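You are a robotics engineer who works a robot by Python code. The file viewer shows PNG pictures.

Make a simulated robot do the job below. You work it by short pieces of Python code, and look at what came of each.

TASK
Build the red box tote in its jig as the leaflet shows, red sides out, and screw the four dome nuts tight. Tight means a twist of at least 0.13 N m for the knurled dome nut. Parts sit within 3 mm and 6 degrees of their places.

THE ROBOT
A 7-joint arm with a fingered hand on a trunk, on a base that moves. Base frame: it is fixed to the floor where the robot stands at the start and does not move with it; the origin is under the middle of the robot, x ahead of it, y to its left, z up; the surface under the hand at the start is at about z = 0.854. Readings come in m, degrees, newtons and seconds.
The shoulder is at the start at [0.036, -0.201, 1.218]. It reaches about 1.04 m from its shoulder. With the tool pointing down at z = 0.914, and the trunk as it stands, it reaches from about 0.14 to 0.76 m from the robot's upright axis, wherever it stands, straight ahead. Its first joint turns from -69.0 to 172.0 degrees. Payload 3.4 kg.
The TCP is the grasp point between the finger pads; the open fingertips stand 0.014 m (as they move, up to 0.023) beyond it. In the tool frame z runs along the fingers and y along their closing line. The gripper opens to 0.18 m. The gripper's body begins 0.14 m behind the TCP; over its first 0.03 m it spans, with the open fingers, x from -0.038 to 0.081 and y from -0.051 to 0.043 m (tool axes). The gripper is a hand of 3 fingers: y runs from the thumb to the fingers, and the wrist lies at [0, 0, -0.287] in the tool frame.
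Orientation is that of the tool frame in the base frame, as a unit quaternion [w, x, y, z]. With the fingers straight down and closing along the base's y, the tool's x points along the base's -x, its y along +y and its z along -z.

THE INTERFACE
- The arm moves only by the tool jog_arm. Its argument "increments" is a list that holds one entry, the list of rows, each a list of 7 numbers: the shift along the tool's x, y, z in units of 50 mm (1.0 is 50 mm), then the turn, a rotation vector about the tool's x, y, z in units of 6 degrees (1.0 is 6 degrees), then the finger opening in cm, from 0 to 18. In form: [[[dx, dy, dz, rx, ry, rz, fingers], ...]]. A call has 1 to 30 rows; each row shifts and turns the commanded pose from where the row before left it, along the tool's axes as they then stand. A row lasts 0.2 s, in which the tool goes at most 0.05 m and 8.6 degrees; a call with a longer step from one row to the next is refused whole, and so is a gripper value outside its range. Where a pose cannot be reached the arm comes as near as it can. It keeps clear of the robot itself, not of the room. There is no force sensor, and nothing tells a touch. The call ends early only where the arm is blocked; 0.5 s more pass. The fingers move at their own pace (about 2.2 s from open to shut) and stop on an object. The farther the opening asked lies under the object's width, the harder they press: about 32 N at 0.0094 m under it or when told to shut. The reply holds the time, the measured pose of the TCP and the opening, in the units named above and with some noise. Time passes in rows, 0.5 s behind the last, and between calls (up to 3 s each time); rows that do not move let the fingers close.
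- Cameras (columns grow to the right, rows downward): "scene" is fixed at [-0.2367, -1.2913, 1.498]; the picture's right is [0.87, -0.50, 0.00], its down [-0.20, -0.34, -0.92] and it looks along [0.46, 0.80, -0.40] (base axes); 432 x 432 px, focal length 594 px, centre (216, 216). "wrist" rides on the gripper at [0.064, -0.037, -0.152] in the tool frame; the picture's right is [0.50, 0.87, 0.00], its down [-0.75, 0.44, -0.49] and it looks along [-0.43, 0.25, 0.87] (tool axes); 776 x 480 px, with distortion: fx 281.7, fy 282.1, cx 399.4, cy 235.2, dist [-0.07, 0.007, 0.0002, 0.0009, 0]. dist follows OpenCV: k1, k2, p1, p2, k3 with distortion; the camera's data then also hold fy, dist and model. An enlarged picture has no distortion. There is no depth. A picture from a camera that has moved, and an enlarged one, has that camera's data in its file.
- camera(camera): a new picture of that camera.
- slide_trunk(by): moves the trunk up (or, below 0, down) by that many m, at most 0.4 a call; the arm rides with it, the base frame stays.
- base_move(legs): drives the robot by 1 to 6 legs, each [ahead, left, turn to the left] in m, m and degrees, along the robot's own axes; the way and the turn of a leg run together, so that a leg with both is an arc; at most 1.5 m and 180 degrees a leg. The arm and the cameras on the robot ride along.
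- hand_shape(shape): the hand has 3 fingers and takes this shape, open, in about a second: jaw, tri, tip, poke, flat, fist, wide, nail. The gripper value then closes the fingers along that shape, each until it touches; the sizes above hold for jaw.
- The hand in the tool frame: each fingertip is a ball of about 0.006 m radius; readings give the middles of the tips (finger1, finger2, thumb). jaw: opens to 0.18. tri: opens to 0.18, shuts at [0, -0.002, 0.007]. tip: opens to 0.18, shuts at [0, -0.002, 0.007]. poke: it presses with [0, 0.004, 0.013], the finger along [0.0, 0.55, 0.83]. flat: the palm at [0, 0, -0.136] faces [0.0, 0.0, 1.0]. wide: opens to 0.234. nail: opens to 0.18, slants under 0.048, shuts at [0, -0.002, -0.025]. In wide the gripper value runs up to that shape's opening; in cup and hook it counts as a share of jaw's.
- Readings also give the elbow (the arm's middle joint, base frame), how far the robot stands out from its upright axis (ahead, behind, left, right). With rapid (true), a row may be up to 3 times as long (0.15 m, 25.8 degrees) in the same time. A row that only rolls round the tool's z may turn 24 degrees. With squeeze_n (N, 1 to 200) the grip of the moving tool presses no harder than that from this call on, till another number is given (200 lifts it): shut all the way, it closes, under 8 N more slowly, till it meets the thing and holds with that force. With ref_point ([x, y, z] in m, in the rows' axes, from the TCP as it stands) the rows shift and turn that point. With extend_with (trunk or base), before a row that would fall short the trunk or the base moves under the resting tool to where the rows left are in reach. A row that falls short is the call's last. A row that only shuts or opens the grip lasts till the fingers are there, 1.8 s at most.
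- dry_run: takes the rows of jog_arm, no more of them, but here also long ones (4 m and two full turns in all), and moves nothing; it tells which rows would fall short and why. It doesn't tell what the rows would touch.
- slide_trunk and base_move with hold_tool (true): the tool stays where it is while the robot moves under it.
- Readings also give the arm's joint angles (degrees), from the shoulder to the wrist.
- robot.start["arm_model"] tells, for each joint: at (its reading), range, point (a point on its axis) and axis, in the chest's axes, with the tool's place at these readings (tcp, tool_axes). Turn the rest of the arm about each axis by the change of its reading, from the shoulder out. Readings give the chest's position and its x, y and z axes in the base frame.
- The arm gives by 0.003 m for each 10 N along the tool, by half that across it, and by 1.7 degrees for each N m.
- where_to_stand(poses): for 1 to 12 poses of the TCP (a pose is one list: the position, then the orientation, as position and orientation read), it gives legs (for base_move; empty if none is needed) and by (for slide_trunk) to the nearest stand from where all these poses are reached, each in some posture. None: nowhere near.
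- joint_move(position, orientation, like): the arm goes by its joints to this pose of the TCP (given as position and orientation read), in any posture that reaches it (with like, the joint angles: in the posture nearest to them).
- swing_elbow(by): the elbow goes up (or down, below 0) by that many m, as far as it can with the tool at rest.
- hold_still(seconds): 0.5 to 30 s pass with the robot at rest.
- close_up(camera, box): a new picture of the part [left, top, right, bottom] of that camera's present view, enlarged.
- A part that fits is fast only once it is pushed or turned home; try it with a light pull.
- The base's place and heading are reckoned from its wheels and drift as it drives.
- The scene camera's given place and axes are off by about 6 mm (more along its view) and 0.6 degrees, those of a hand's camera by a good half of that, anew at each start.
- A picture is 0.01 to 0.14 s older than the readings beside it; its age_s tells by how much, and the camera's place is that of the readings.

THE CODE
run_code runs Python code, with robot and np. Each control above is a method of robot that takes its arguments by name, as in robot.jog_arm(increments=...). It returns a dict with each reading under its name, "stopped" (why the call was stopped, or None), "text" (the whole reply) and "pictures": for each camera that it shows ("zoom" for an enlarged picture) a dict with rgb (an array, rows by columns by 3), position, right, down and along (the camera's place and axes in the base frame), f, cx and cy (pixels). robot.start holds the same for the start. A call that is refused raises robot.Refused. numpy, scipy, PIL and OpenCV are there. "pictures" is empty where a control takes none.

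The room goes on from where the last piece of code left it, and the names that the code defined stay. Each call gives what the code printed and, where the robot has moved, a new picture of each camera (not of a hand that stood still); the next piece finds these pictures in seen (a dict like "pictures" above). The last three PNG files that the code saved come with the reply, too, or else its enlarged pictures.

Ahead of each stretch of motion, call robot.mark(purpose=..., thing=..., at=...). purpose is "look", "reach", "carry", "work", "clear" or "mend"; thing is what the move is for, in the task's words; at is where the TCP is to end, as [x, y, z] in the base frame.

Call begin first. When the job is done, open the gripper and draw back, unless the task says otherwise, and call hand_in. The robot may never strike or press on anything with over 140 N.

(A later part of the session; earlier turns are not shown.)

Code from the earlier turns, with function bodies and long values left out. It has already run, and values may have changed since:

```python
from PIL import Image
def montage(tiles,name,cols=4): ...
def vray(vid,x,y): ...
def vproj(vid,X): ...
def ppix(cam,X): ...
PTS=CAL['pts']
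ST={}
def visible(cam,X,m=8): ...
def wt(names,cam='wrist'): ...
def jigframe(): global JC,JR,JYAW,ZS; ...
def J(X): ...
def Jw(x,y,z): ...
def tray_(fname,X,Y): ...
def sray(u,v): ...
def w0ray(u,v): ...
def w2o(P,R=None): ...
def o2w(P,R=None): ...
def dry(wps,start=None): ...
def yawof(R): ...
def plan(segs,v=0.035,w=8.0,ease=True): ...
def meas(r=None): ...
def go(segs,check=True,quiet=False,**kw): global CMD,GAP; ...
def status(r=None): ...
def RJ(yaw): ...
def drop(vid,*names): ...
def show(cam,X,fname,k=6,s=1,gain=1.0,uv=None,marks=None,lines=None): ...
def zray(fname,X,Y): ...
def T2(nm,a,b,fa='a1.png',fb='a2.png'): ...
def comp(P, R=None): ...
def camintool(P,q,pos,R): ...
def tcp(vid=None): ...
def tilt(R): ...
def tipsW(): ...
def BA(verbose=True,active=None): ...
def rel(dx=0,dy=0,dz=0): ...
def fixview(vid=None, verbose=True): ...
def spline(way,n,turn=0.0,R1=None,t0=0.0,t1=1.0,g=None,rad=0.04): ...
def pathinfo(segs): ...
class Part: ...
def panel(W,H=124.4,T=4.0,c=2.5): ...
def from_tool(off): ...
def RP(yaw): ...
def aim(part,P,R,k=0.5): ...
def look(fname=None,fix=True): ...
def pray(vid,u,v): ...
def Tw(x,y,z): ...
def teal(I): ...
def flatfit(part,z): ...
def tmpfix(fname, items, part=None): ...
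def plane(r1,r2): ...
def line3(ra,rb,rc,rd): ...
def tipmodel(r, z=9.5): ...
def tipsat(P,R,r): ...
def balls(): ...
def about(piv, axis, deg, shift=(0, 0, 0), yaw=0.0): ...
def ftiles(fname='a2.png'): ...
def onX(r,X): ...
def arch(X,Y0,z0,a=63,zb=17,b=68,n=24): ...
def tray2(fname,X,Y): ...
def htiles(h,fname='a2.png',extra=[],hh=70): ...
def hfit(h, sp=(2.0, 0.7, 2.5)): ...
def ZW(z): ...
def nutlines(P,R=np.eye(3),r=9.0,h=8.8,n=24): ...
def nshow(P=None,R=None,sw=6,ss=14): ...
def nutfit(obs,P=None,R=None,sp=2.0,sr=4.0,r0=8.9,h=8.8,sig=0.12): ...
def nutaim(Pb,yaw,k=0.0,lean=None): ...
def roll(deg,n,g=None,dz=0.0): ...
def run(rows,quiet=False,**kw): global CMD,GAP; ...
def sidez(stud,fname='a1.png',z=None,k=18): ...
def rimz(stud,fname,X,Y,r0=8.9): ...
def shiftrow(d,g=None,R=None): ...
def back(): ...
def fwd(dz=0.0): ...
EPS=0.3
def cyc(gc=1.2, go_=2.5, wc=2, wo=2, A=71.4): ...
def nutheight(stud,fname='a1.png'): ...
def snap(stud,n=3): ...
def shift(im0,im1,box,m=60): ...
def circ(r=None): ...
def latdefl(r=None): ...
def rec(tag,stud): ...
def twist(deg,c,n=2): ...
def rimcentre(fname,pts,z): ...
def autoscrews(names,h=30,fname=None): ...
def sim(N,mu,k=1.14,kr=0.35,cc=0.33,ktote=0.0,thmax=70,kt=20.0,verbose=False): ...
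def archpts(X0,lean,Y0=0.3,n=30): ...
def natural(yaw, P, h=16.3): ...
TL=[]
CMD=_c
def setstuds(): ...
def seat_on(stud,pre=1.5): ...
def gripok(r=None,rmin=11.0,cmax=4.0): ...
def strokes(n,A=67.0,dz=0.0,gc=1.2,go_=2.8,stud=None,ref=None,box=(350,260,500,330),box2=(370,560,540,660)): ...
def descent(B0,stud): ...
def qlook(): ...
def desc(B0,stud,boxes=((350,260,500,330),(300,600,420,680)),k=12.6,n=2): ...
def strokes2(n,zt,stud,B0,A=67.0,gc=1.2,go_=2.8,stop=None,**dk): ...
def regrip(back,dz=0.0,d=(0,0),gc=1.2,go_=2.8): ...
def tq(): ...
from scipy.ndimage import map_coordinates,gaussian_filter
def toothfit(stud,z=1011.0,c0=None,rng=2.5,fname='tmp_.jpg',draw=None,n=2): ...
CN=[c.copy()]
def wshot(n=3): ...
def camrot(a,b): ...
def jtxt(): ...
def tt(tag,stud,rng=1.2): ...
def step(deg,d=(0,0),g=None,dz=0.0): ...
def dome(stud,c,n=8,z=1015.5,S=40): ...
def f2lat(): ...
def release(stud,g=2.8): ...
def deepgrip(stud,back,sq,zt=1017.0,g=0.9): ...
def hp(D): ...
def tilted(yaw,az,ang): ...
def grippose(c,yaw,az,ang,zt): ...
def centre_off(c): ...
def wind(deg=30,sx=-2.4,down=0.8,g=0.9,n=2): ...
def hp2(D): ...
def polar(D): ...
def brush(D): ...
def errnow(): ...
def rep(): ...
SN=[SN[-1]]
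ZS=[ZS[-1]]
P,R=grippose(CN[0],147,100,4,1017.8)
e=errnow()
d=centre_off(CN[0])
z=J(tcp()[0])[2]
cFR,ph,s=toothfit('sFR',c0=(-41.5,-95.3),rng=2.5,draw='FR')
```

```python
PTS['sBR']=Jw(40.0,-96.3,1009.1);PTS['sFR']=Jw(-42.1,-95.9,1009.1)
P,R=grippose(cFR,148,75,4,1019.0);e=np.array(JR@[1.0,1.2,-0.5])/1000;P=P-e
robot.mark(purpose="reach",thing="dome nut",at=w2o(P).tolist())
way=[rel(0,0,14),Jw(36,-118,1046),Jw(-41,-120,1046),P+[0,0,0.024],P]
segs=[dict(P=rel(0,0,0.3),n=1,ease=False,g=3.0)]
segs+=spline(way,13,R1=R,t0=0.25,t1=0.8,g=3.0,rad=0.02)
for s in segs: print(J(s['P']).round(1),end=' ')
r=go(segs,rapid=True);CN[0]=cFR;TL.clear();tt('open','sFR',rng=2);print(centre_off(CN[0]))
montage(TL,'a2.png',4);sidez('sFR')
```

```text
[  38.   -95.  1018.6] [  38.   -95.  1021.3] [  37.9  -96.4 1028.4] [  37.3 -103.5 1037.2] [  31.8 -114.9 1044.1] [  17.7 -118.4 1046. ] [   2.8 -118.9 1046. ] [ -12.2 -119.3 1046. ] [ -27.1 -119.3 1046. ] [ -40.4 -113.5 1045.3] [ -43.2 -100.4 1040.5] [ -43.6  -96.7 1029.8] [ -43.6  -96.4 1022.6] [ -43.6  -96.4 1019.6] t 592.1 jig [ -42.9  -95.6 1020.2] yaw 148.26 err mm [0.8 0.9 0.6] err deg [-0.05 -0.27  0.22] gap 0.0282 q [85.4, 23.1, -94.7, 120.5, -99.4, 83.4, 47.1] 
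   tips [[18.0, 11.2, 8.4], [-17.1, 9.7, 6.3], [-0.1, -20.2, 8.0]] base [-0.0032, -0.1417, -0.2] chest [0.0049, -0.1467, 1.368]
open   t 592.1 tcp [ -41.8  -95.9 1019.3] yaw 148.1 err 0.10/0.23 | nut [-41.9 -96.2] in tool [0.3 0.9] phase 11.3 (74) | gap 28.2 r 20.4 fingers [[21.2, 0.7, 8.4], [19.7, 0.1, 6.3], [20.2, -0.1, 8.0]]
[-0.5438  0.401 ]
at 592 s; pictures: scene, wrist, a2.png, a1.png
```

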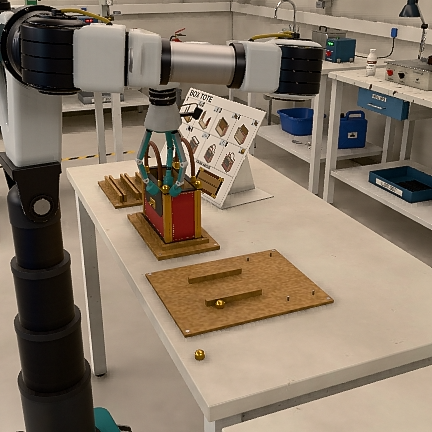

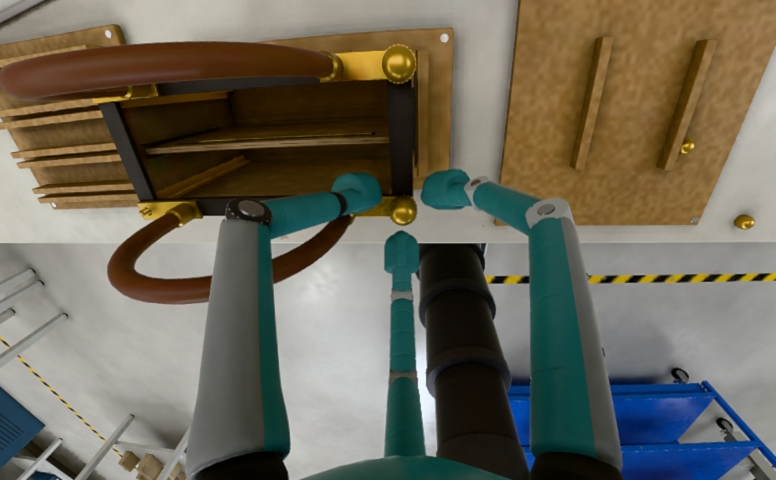

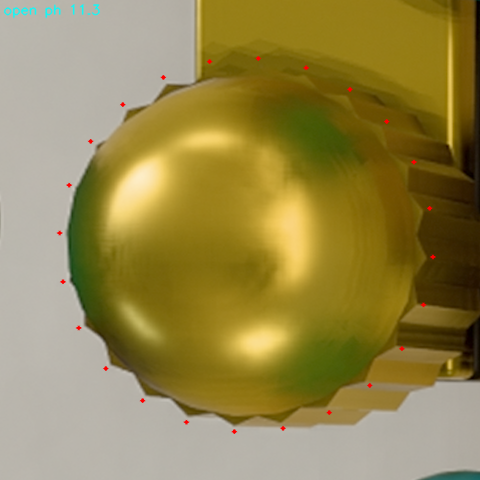

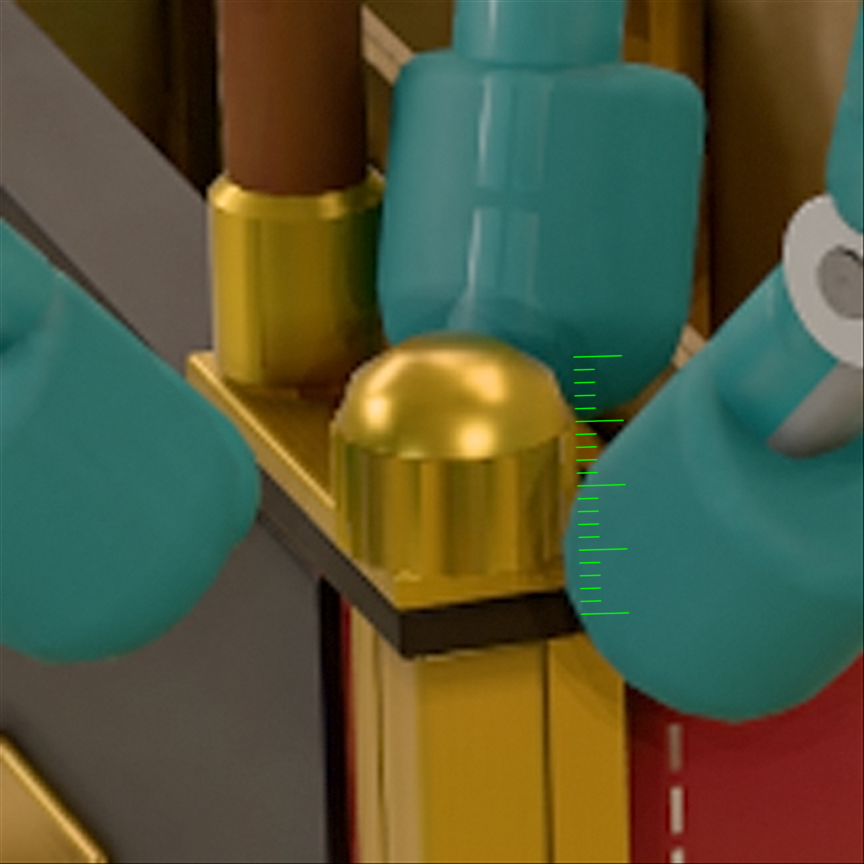

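```python
DF=[dome('sFR',CN[0],n=8)[0]];print(brush(DF[0]))
def tighten(stud,zt,sq=12,deg=48):
    d=centre_off(CN[0]);z=J(tcp()[0])[2]
    run(step(EPS,0.7*d,g=2.1,dz=np.clip(zt-z,-1.5,1)*0.8)+roll(EPS*4,4,1.2),quiet=True,squeeze_n=7.5);tt('7.5',stud);print(f2lat(),centre_off(CN[0]))
    if 12<circ()[1]<14.4 and np.linalg.norm(centre_off(CN[0]))<1.5:
        n=int(np.ceil(deg/24-1e-6))
        run([[0,0,0.6/50,0,0,EPS/6,1.2]]+[[-1.2/n/50,0,0,0,0,deg/n/6-1e-3,1.2]]*n,quiet=True,squeeze_n=sq);tt('+%d'%deg,stud,rng=1.5);print(f2lat());return True
    print('grip not good');return False
robot.mark(purpose="work",thing="dome nut",at=[float(v) for v in CMD[0]])
tighten('sFR',1018.0)
montage(TL,'a2.png',4);sidez('sFR')
```

```text
(np.int64(178), np.float64(4.4))
7.5    t 593.4 tcp [ -42.   -95.4 1018. ] yaw 146.7 err 0.14/0.03 | nut [-41.8 -96.3] in tool [0.8 1.1] phase 11.8 (44) | gap 15.9 r 13.1 fingers [[14.7, -0.3, 7.1], [13.3, 0.8, 5.0], [10.8, 0.1, 5.5]]
(np.float64(-1.23), 293) [-0.2035 -0.1971]
+48    t 594.8 tcp [ -42.6  -95.6 1016.7] yaw 98.2 err -0.09/-0.09 | nut [-42.1 -97.4] in tool [ 2.2 -0.1] phase 6.1 (31) | gap 17.2 r 11.9 fingers [[12.1, -6.3, 6.3], [10.4, -5.1, 6.5], [10.8, 0.1, 5.5]]
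(np.float64(-5.24), 276)
at 595 s; pictures: scene, wrist, a2.png, a1.png
```

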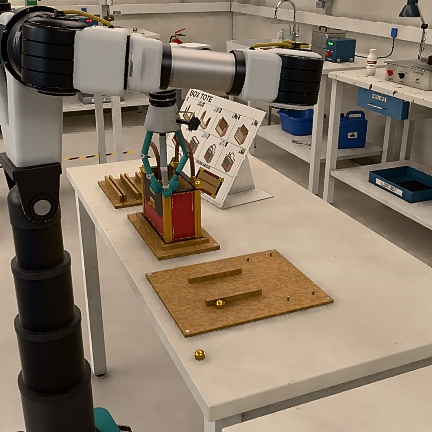

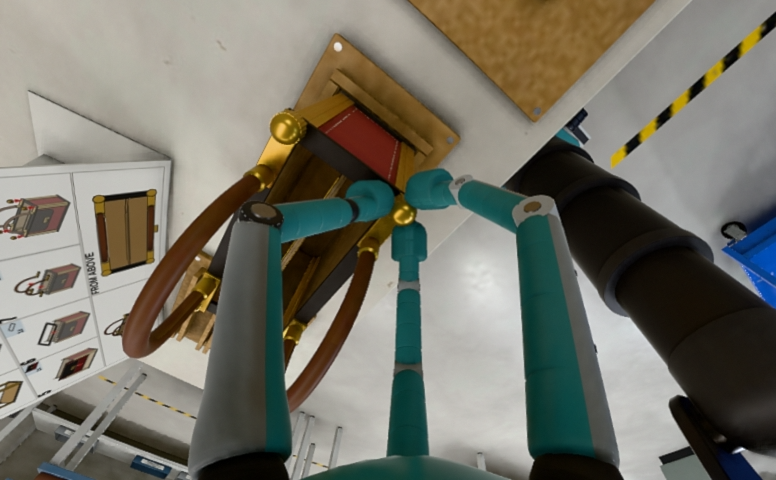

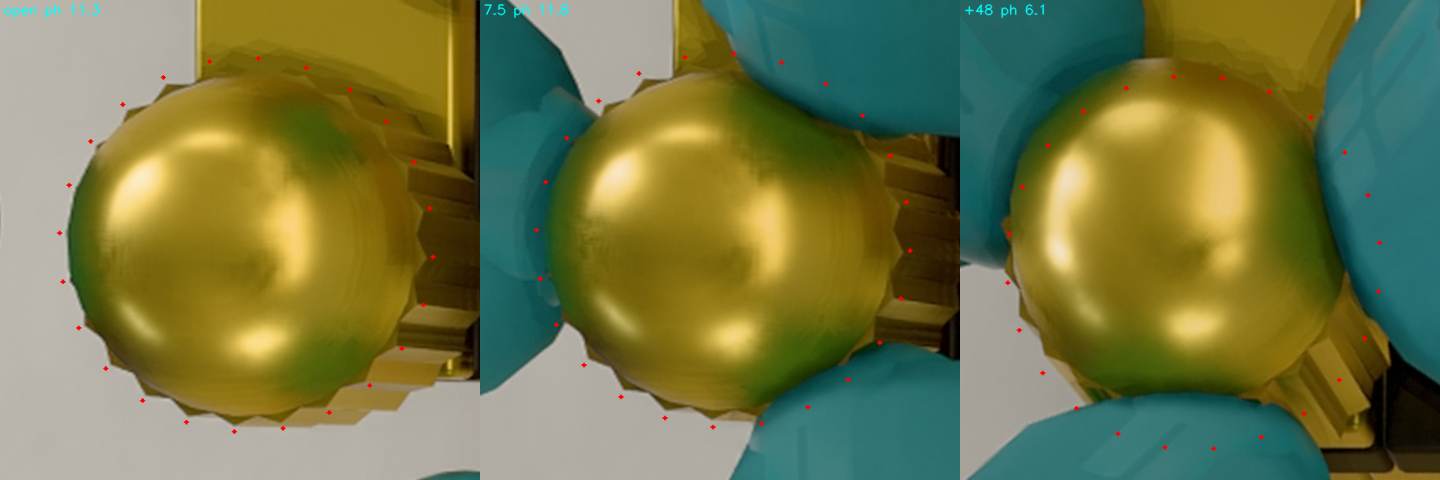

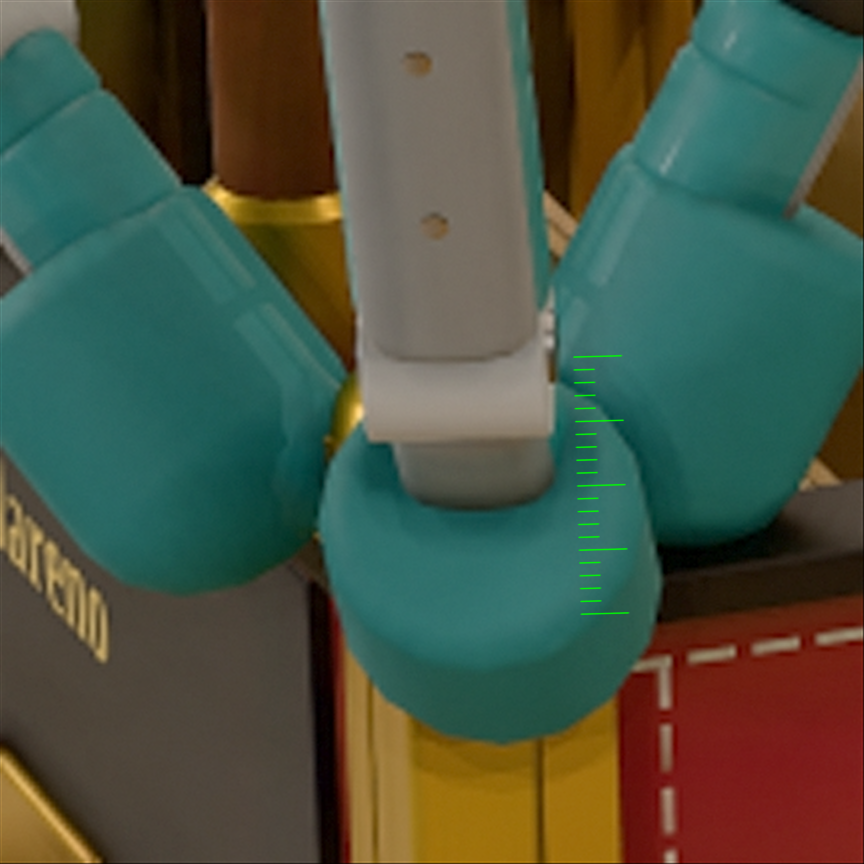

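```python
def unwind(stud,yaw,az,zt,ang=4):
    run([[0,0,0,0,0,0,2.9]],quiet=True)
    if circ()[1]<18.5: ST['last']=robot.hold_still(seconds=0.5)
    qlook();c,ph,s=toothfit(stud,c0=CN[0],rng=2.2);CN[0]=c
    P,R=grippose(c,yaw,az,ang,zt);e=errnow()
    go([dict(P=P-0.8*e,R=R,n=2 if abs(yawof(R)-yawof(o2w(*CMD)[1]))<50 else 3,ease=False)],quiet=True,rapid=True);return tt('open',stud,rng=1.5)
def dome_angle(Da,Db):
    out=[]
    for D in (Da,Db):
        L=np.log(np.maximum(D,0).sum(2)+20);h=gaussian_filter(L,1.3)-gaussian_filter(L,4.5);s=np.sqrt(gaussian_filter(h*h,9))+0.0015;h=h/s
        a=np.radians(np.arange(0,360,0.5));r=np.arange(30,250,1.0);out.append(map_coordinates(h,[385-r[:,None]*np.sin(a),385+r[:,None]*np.cos(a)],order=1))
    c=np.fft.irfft((np.fft.rfft(out[0],axis=1)*np.conj(np.fft.rfft(out[1],axis=1))).sum(0))/out[0].size
    k=np.arange(-40,140);v=c[k];pk=[(k[i]/2,round(float(v[i]),3)) for i in range(1,len(k)-1) if v[i]>v[i-1] and v[i]>v[i+1]]
    return sorted(pk,key=lambda t:-t[1])[:4]
TL.clear();CN[0]=np.array([-42.2,-95.7]);unwind('sFR',147,75,1018.0)
DF.append(dome('sFR',CN[0],n=8)[0]);print(brush(DF[-1]),dome_angle(DF[-2],DF[-1]))
montage(TL,'a2.png',4);Image.fromarray(np.hstack([hp2(D)[60:680,80:700] for D in DF[-2:]])).save('a1.png')
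```

```text
open   t 597.3 tcp [ -42.1  -95.1 1018.1] yaw 147.2 err 0.18/0.25 | nut [-41.9 -96.2] in tool [0.9 1.3] phase 10.4 (74) | gap 30.0 r 21.2 fingers [[20.9, -0.4, 7.3], [21.5, 0.0, 6.6], [21.1, -0.4, 6.7]]
(np.int64(178), np.float64(6.0)) [(np.float64(-1.5), 0.181), (np.float64(4.0), 0.175), (np.float64(30.5), 0.032), (np.float64(36.0), 0.021)]
at 597 s; pictures: scene, wrist, a2.png, a1.png
```

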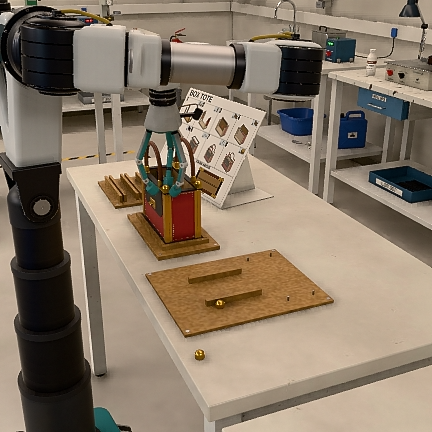

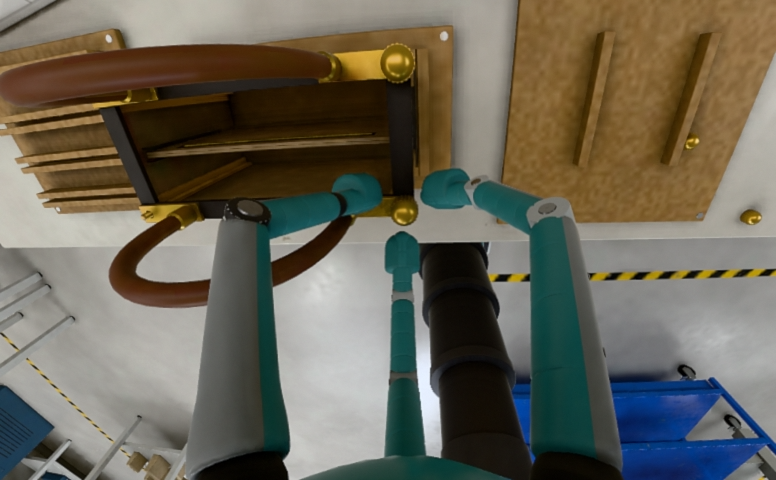

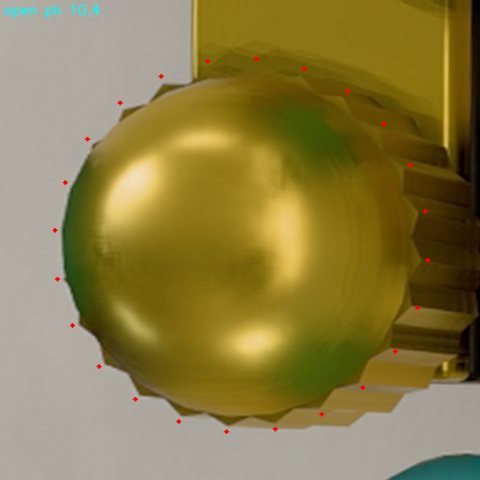

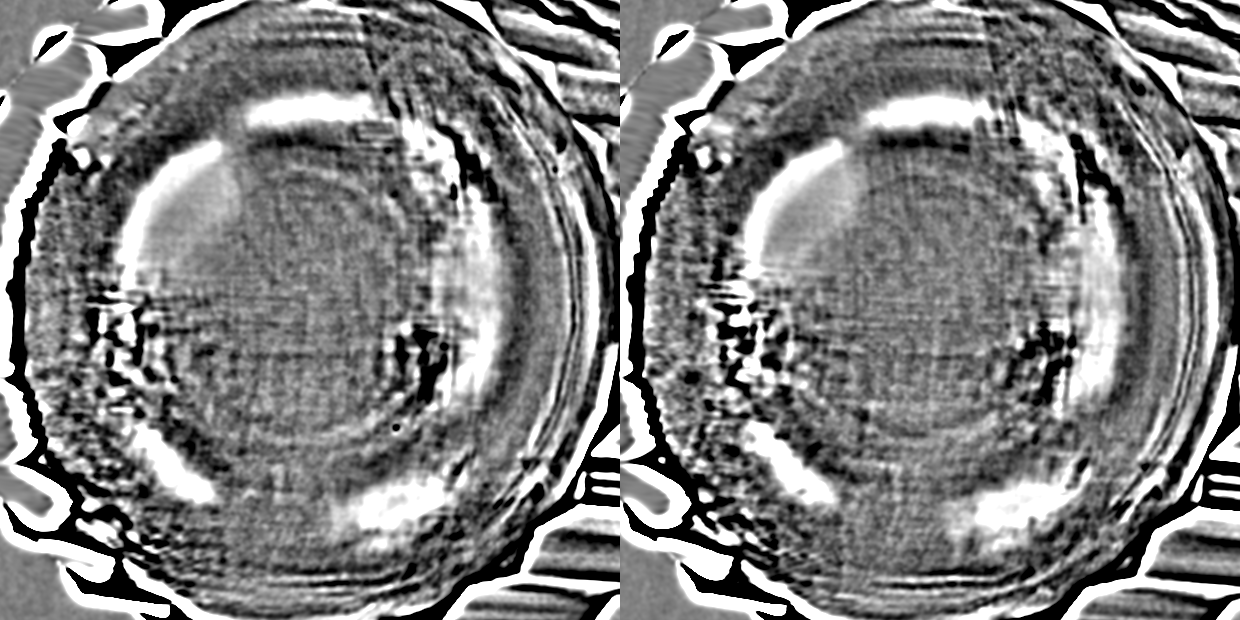

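```python
def tighten(stud,zt,sq=12,deg=48,g=1.2,s=1.2):
    d=centre_off(CN[0]);z=J(tcp()[0])[2]
    run(step(EPS,0.7*d,g=2.1,dz=np.clip(zt-z,-1.5,1)*0.8)+roll(EPS*4,4,g),quiet=True,squeeze_n=7.5);tt('7.5',stud);print(f2lat(),centre_off(CN[0]))
    if circ()[1]>14.2: ST['last']=robot.hold_still(seconds=0.5);tt('wait',stud)
    if 12<circ()[1]<14.2 and np.linalg.norm(centre_off(CN[0]))<1.5:
        n=int(np.ceil(deg/24-1e-6))
        run([[0,0,0.8/50,0,0,EPS/6,g]]+[[-s/n/50,0,0,0,0,deg/n/6-1e-3,g]]*n,quiet=True,squeeze_n=sq);tt('+%d'%deg,stud,rng=1.5);print(f2lat());return True
    print('grip not good');return False
TL.clear();tighten('sFR',1017.7,sq=17,deg=38,g=1.0)
montage(TL,'a2.png',4);sidez('sFR')
```

```text
7.5    t 598.8 tcp [ -41.7  -95.6 1017.8] yaw 145.8 err 0.27/0.28 | nut [-41.8 -96.3] in tool [0.5 1.1] phase 10.7 (41) | gap 16.2 r 13.1 fingers [[14.4, -1.0, 6.2], [12.7, 1.2, 6.5], [11.9, 0.5, 5.3]]
(np.float64(-2.09), 313) [-0.5146 -0.0173]
+38    t 599.9 tcp [ -42.   -96.  1016.9] yaw 107.3 err 0.07/0.25 | nut [-42.4 -97.3] in tool [1.5 1.1] phase 10.6 (27) | gap 16.0 r 12.2 fingers [[12.1, -7.6, 6.1], [9.9, -4.8, 5.0], [11.6, -0.4, 6.9]]
(np.float64(-5.31), 274)
at 600 s; pictures: scene, wrist, a2.png, a1.png
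```

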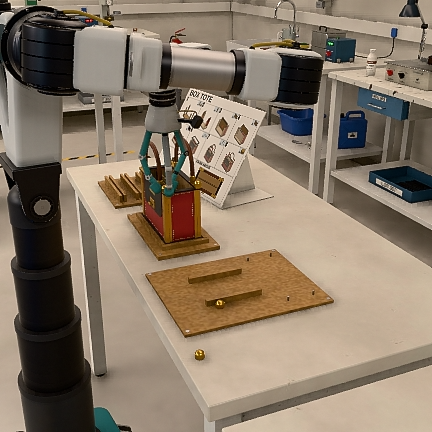

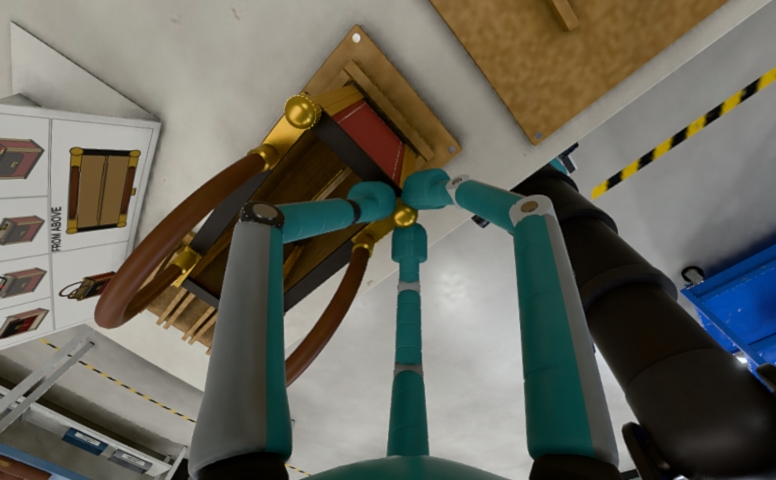

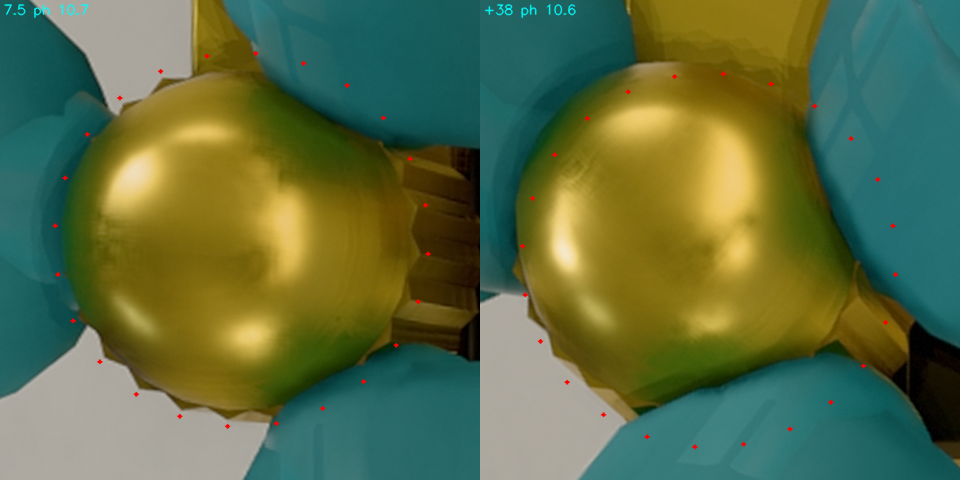

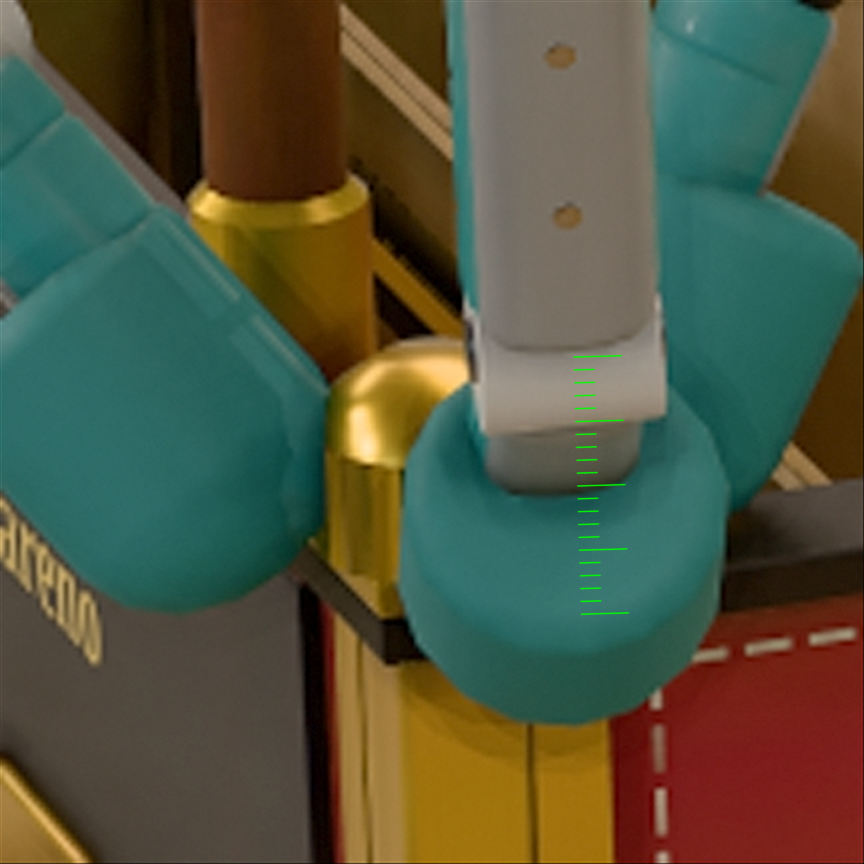

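```python
CN[0]=np.array([-42.6,-95.7])
for i in range(3):
    ST['last']=robot.hold_still(seconds=0.5);tt('hold','sFR',rng=0.6);print(f2lat())
    if circ()[1]<9.5: break
montage(TL[-4:],'a2.png',4);show('wrist',PTS['sFR'],'a3.png',k=4,s=2,gain=1.4,marks=balls())
```

```text
hold   t 600.6 tcp [ -42.9  -94.6 1015.1] yaw 107.5 err 0.21/0.25 | nut [-42.1 -96.5] in tool [ 2.3 -0.1] phase 13.8 (6) | gap 17.0 r 12.0 fingers [[9.8, -4.4, 5.6], [12.5, -3.8, 6.2], [11.6, -0.4, 6.9]]
(np.float64(-2.48), 123)
hold   t 603.0 tcp [ -43.5  -92.6 1023.4] yaw 107.5 err 0.19/0.09 | nut [-42.6 -97.4] in tool [5.7 1.1] phase 1.5 (7) | gap 8.7 r 157.4 fingers [[6.2, 3.6, 5.5], [-2.0, -0.3, 2.6], [11.8, -0.1, 6.7]]
(np.float64(-2.83), 123)
hold   t 603.5 tcp [ -43.6  -92.7 1023.2] yaw 107.5 err 0.20/0.09 | nut [-41.9 -98. ] in tool [6.4 0.4] phase 0.3 (11) | gap 9.0 r 15.4 fingers [[8.5, -0.2, 5.2], [-7.8, 0.8, 1.4], [11.8, -0.1, 6.7]]
(np.float64(-3.01), 127)
at 604 s; pictures: scene, wrist, a2.png, a3.png
```

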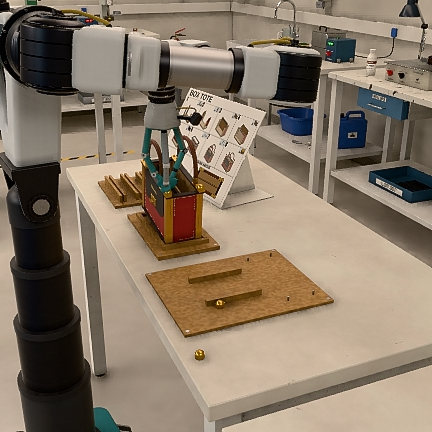

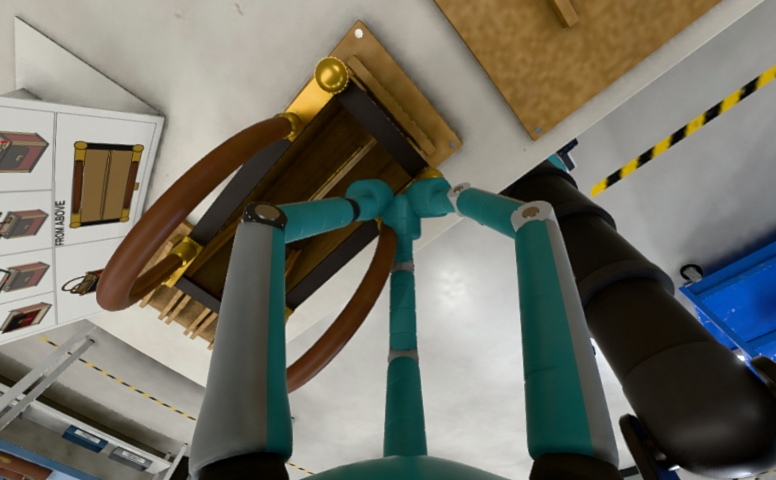

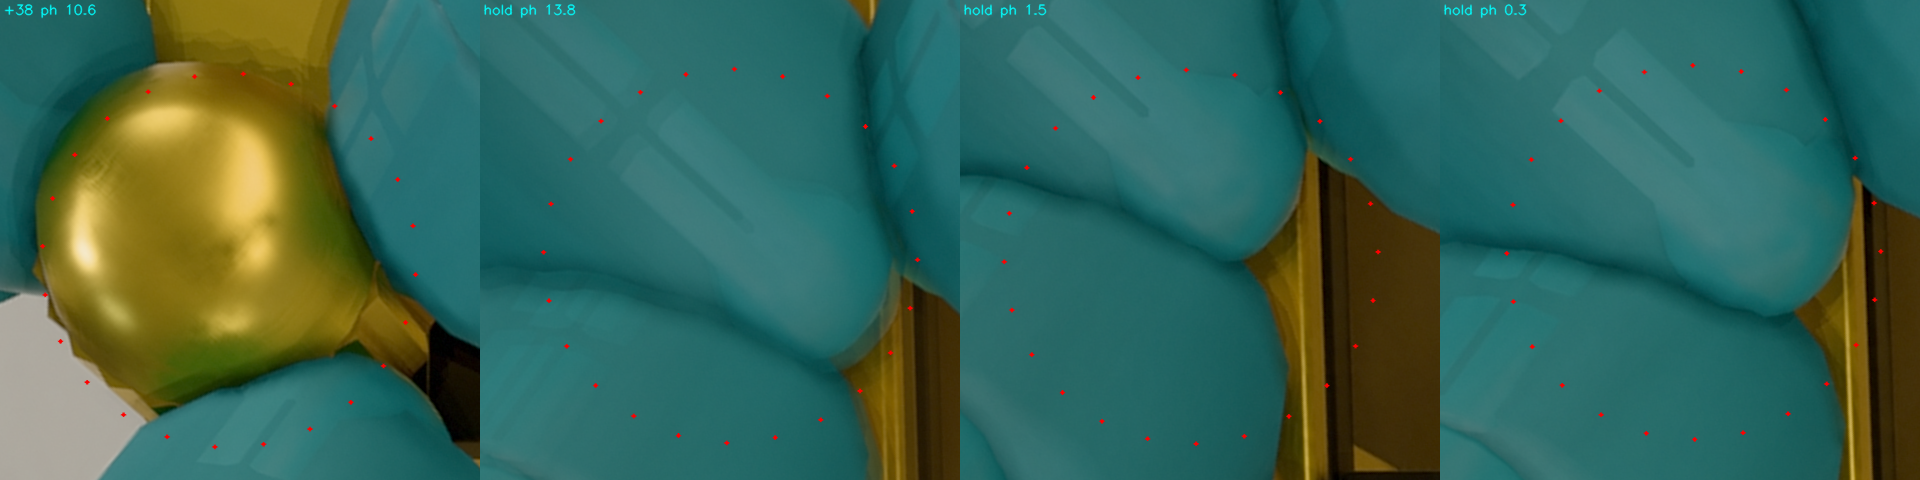

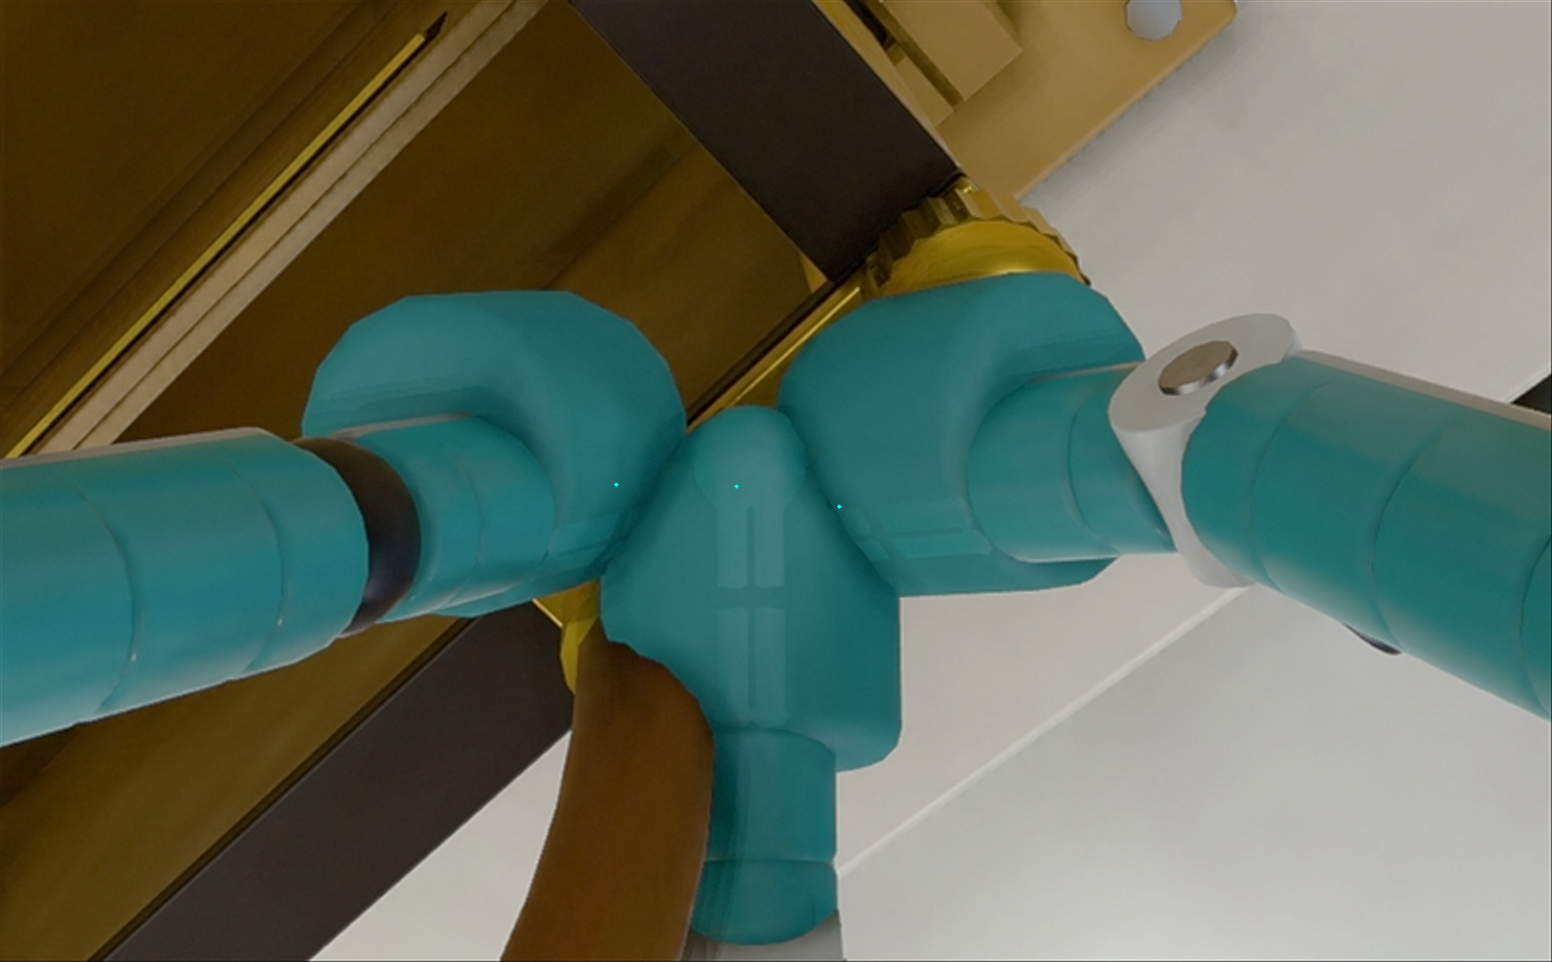

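```python
status();print(J(o2w(*CMD)[0]).round(1))
show('scene',Jw(0,0,960),'a1.png',k=3,s=2,gain=1.3)
show('scene',Jw(-40,-100,1015),'a2.png',k=6,s=2,gain=1.4)
show('scene',Jw(-20,-20,865),'a3.png',k=5,s=2,gain=1.4)
```

```text
t 603.5 jig [ -44.6  -93.3 1024.6] yaw 107.36 err mm [-0.3  2.3  6.7] err deg [ 0.13 -0.17  0.07] gap 0.009 q [83.5, 23.2, -92.1, 120.6, -99.9, 85.5, 87.4] 
   tips [[7.5, 4.1, 5.2], [6.4, -4.6, 1.4], [-0.1, -11.8, 6.7]] base [-0.0031, -0.1417, -0.2] chest [0.0035, -0.1434, 1.3668]
[ -44.3  -95.5 1017.9]
at 604 s; pictures: a1.png, a2.png, a3.png
```

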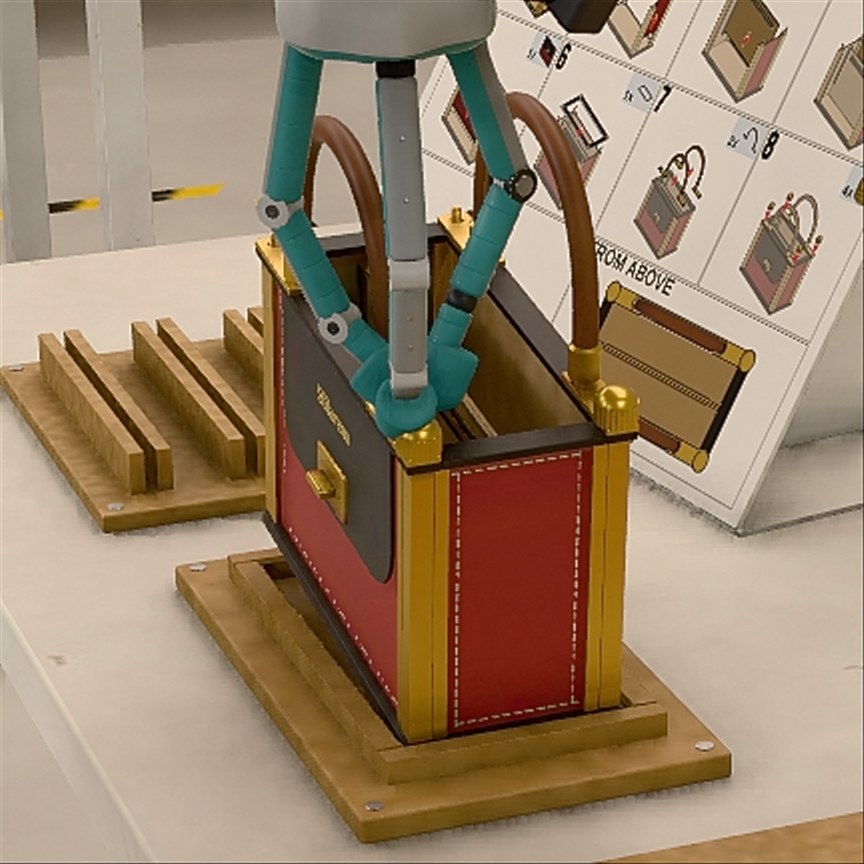

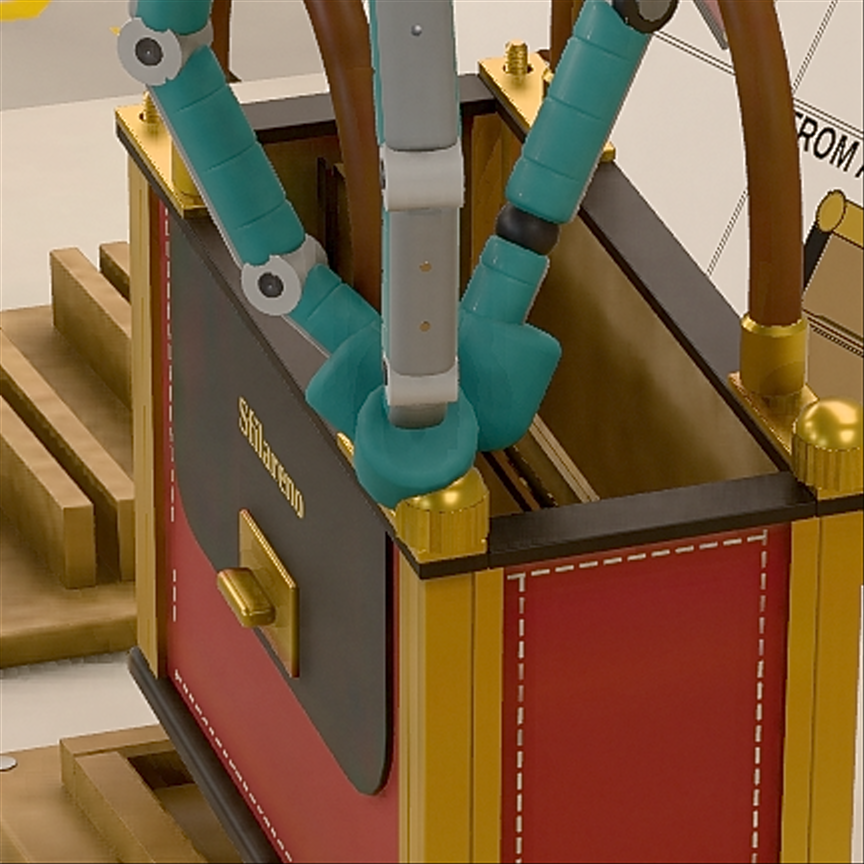

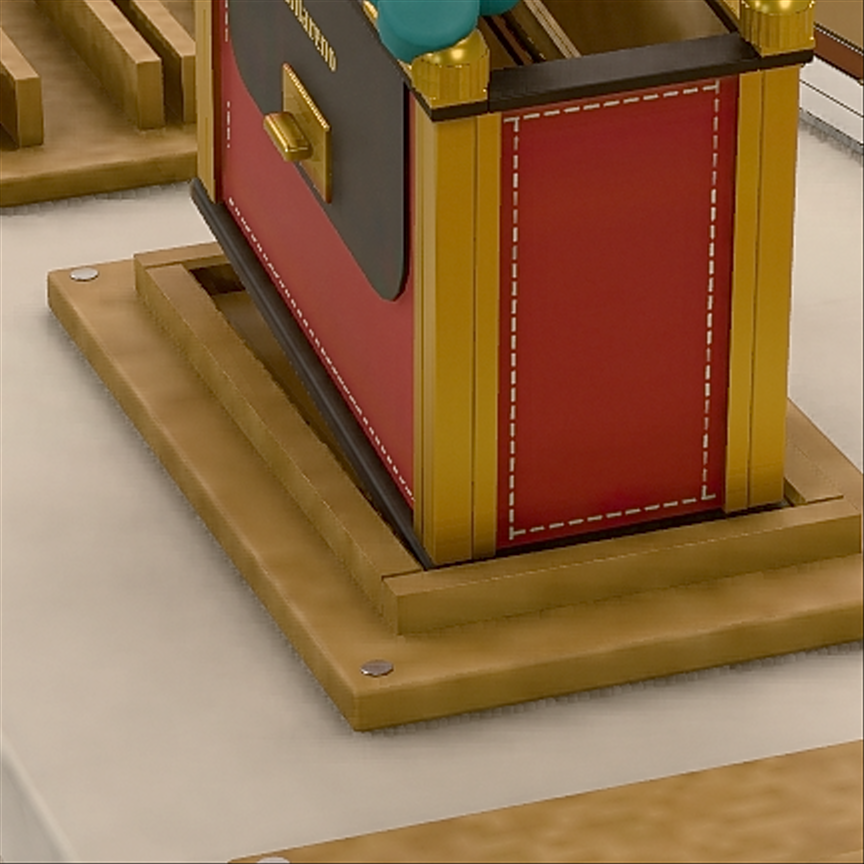

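```python
robot.mark(purpose="mend",thing="red box tote",at=[float(v) for v in w2o(rel(0,20,5))])
rows=[]
for i in range(5): rows+=step(0,(0,2.6),dz=0.6)
r=run(rows,quiet=True);status();qlook()
show('scene',Jw(0,0,960),'a1.png',k=3,s=2,gain=1.3)
show('wrist',Jw(-30,-80,1000),'a2.png',k=2.5,s=2,gain=1.4)
```

```text
t 605.2 jig [ -45.6  -80.2 1025.7] yaw 107.35 err mm [-1.3  2.3  4.8] err deg [-0.16  0.02  0.08] gap 0.01 q [83.6, 20.9, -91.9, 118.7, -99.5, 86.0, 87.8] 
   tips [[4.3, 7.0, 4.6], [0.8, 1.2, 1.9], [-0.1, -11.8, 6.7]] base [-0.0031, -0.1417, -0.2] chest [0.0038, -0.1427, 1.3676]
at 605 s; pictures: scene, wrist, a1.png, a2.png
```

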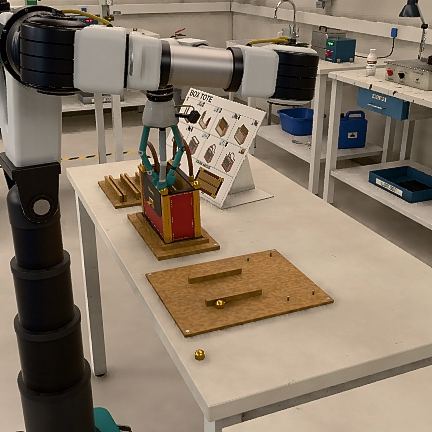

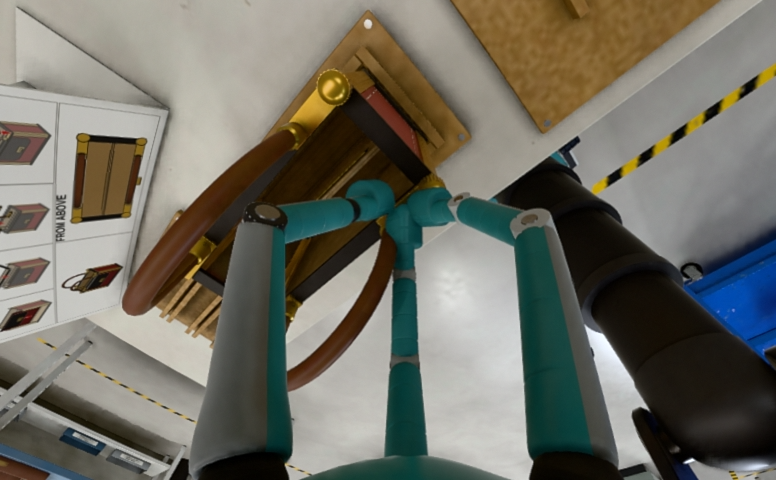

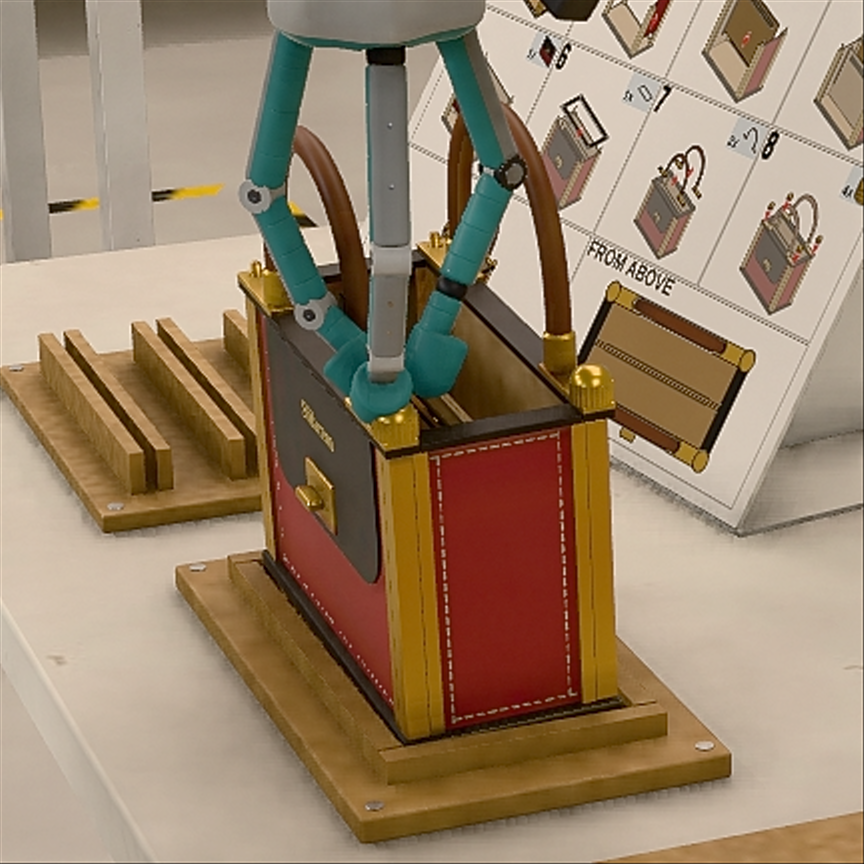

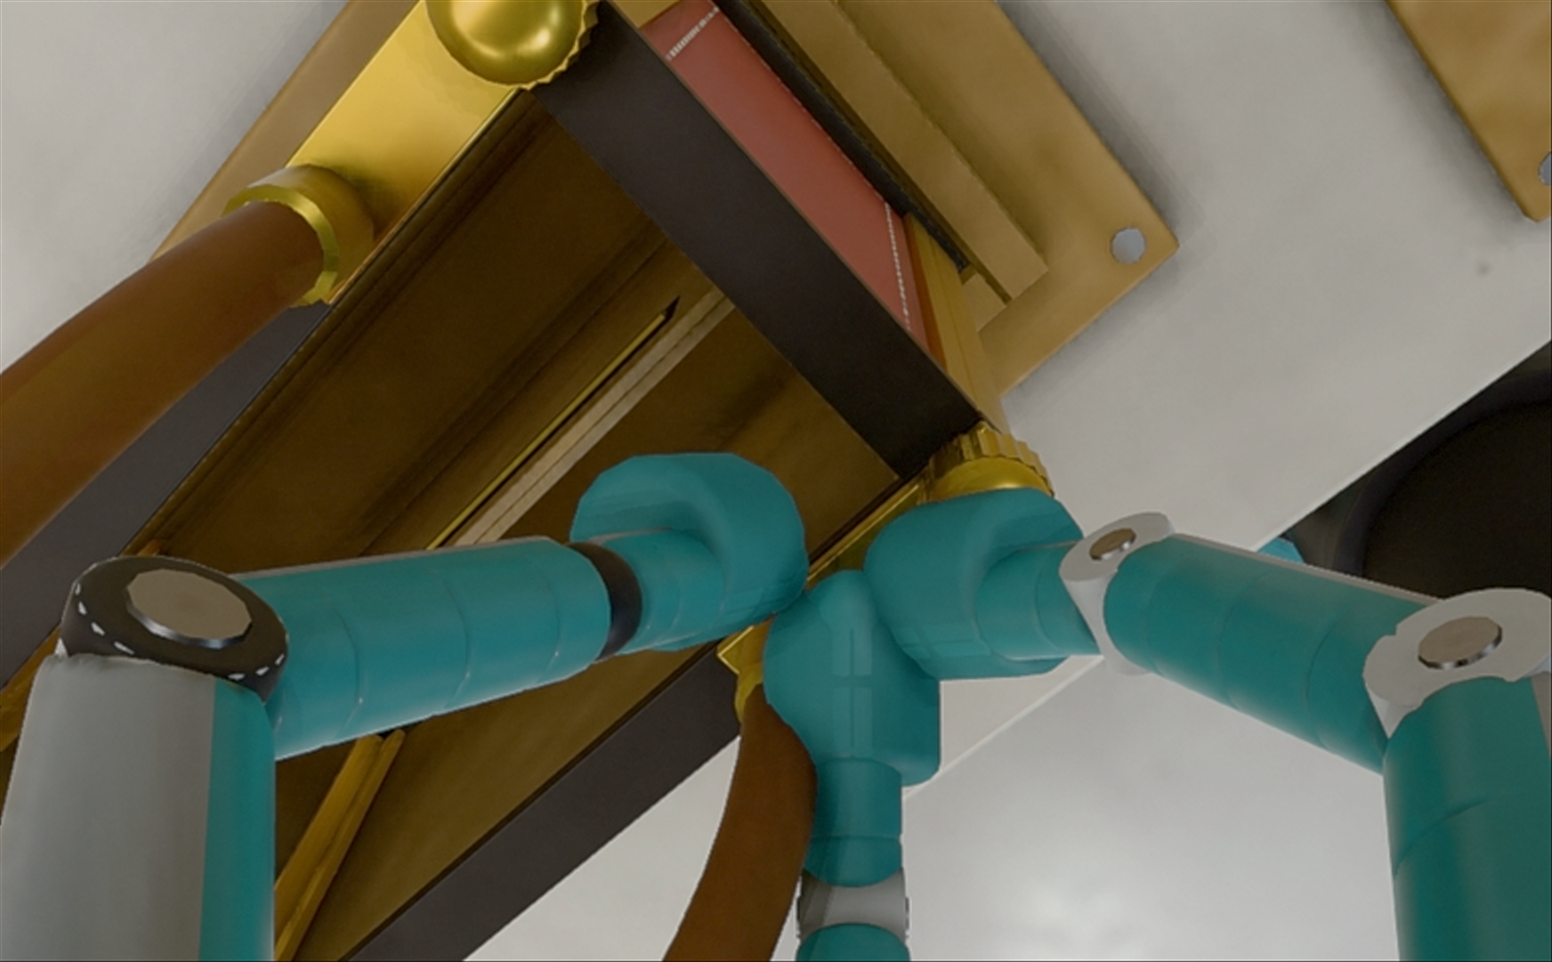

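```python
show('scene',Jw(-45,60,868),'a1.png',k=8,s=2,gain=1.5)
show('scene',Jw(0,-100,866),'a2.png',k=7,s=2,gain=1.5)
show('scene',Jw(-42,-85,1020),'a3.png',k=8,s=2,gain=1.4,marks=[Jw(-42,-96,1018),Jw(40,-96,1018)])
```

```text
at 605 s; pictures: a1.png, a2.png, a3.png
```

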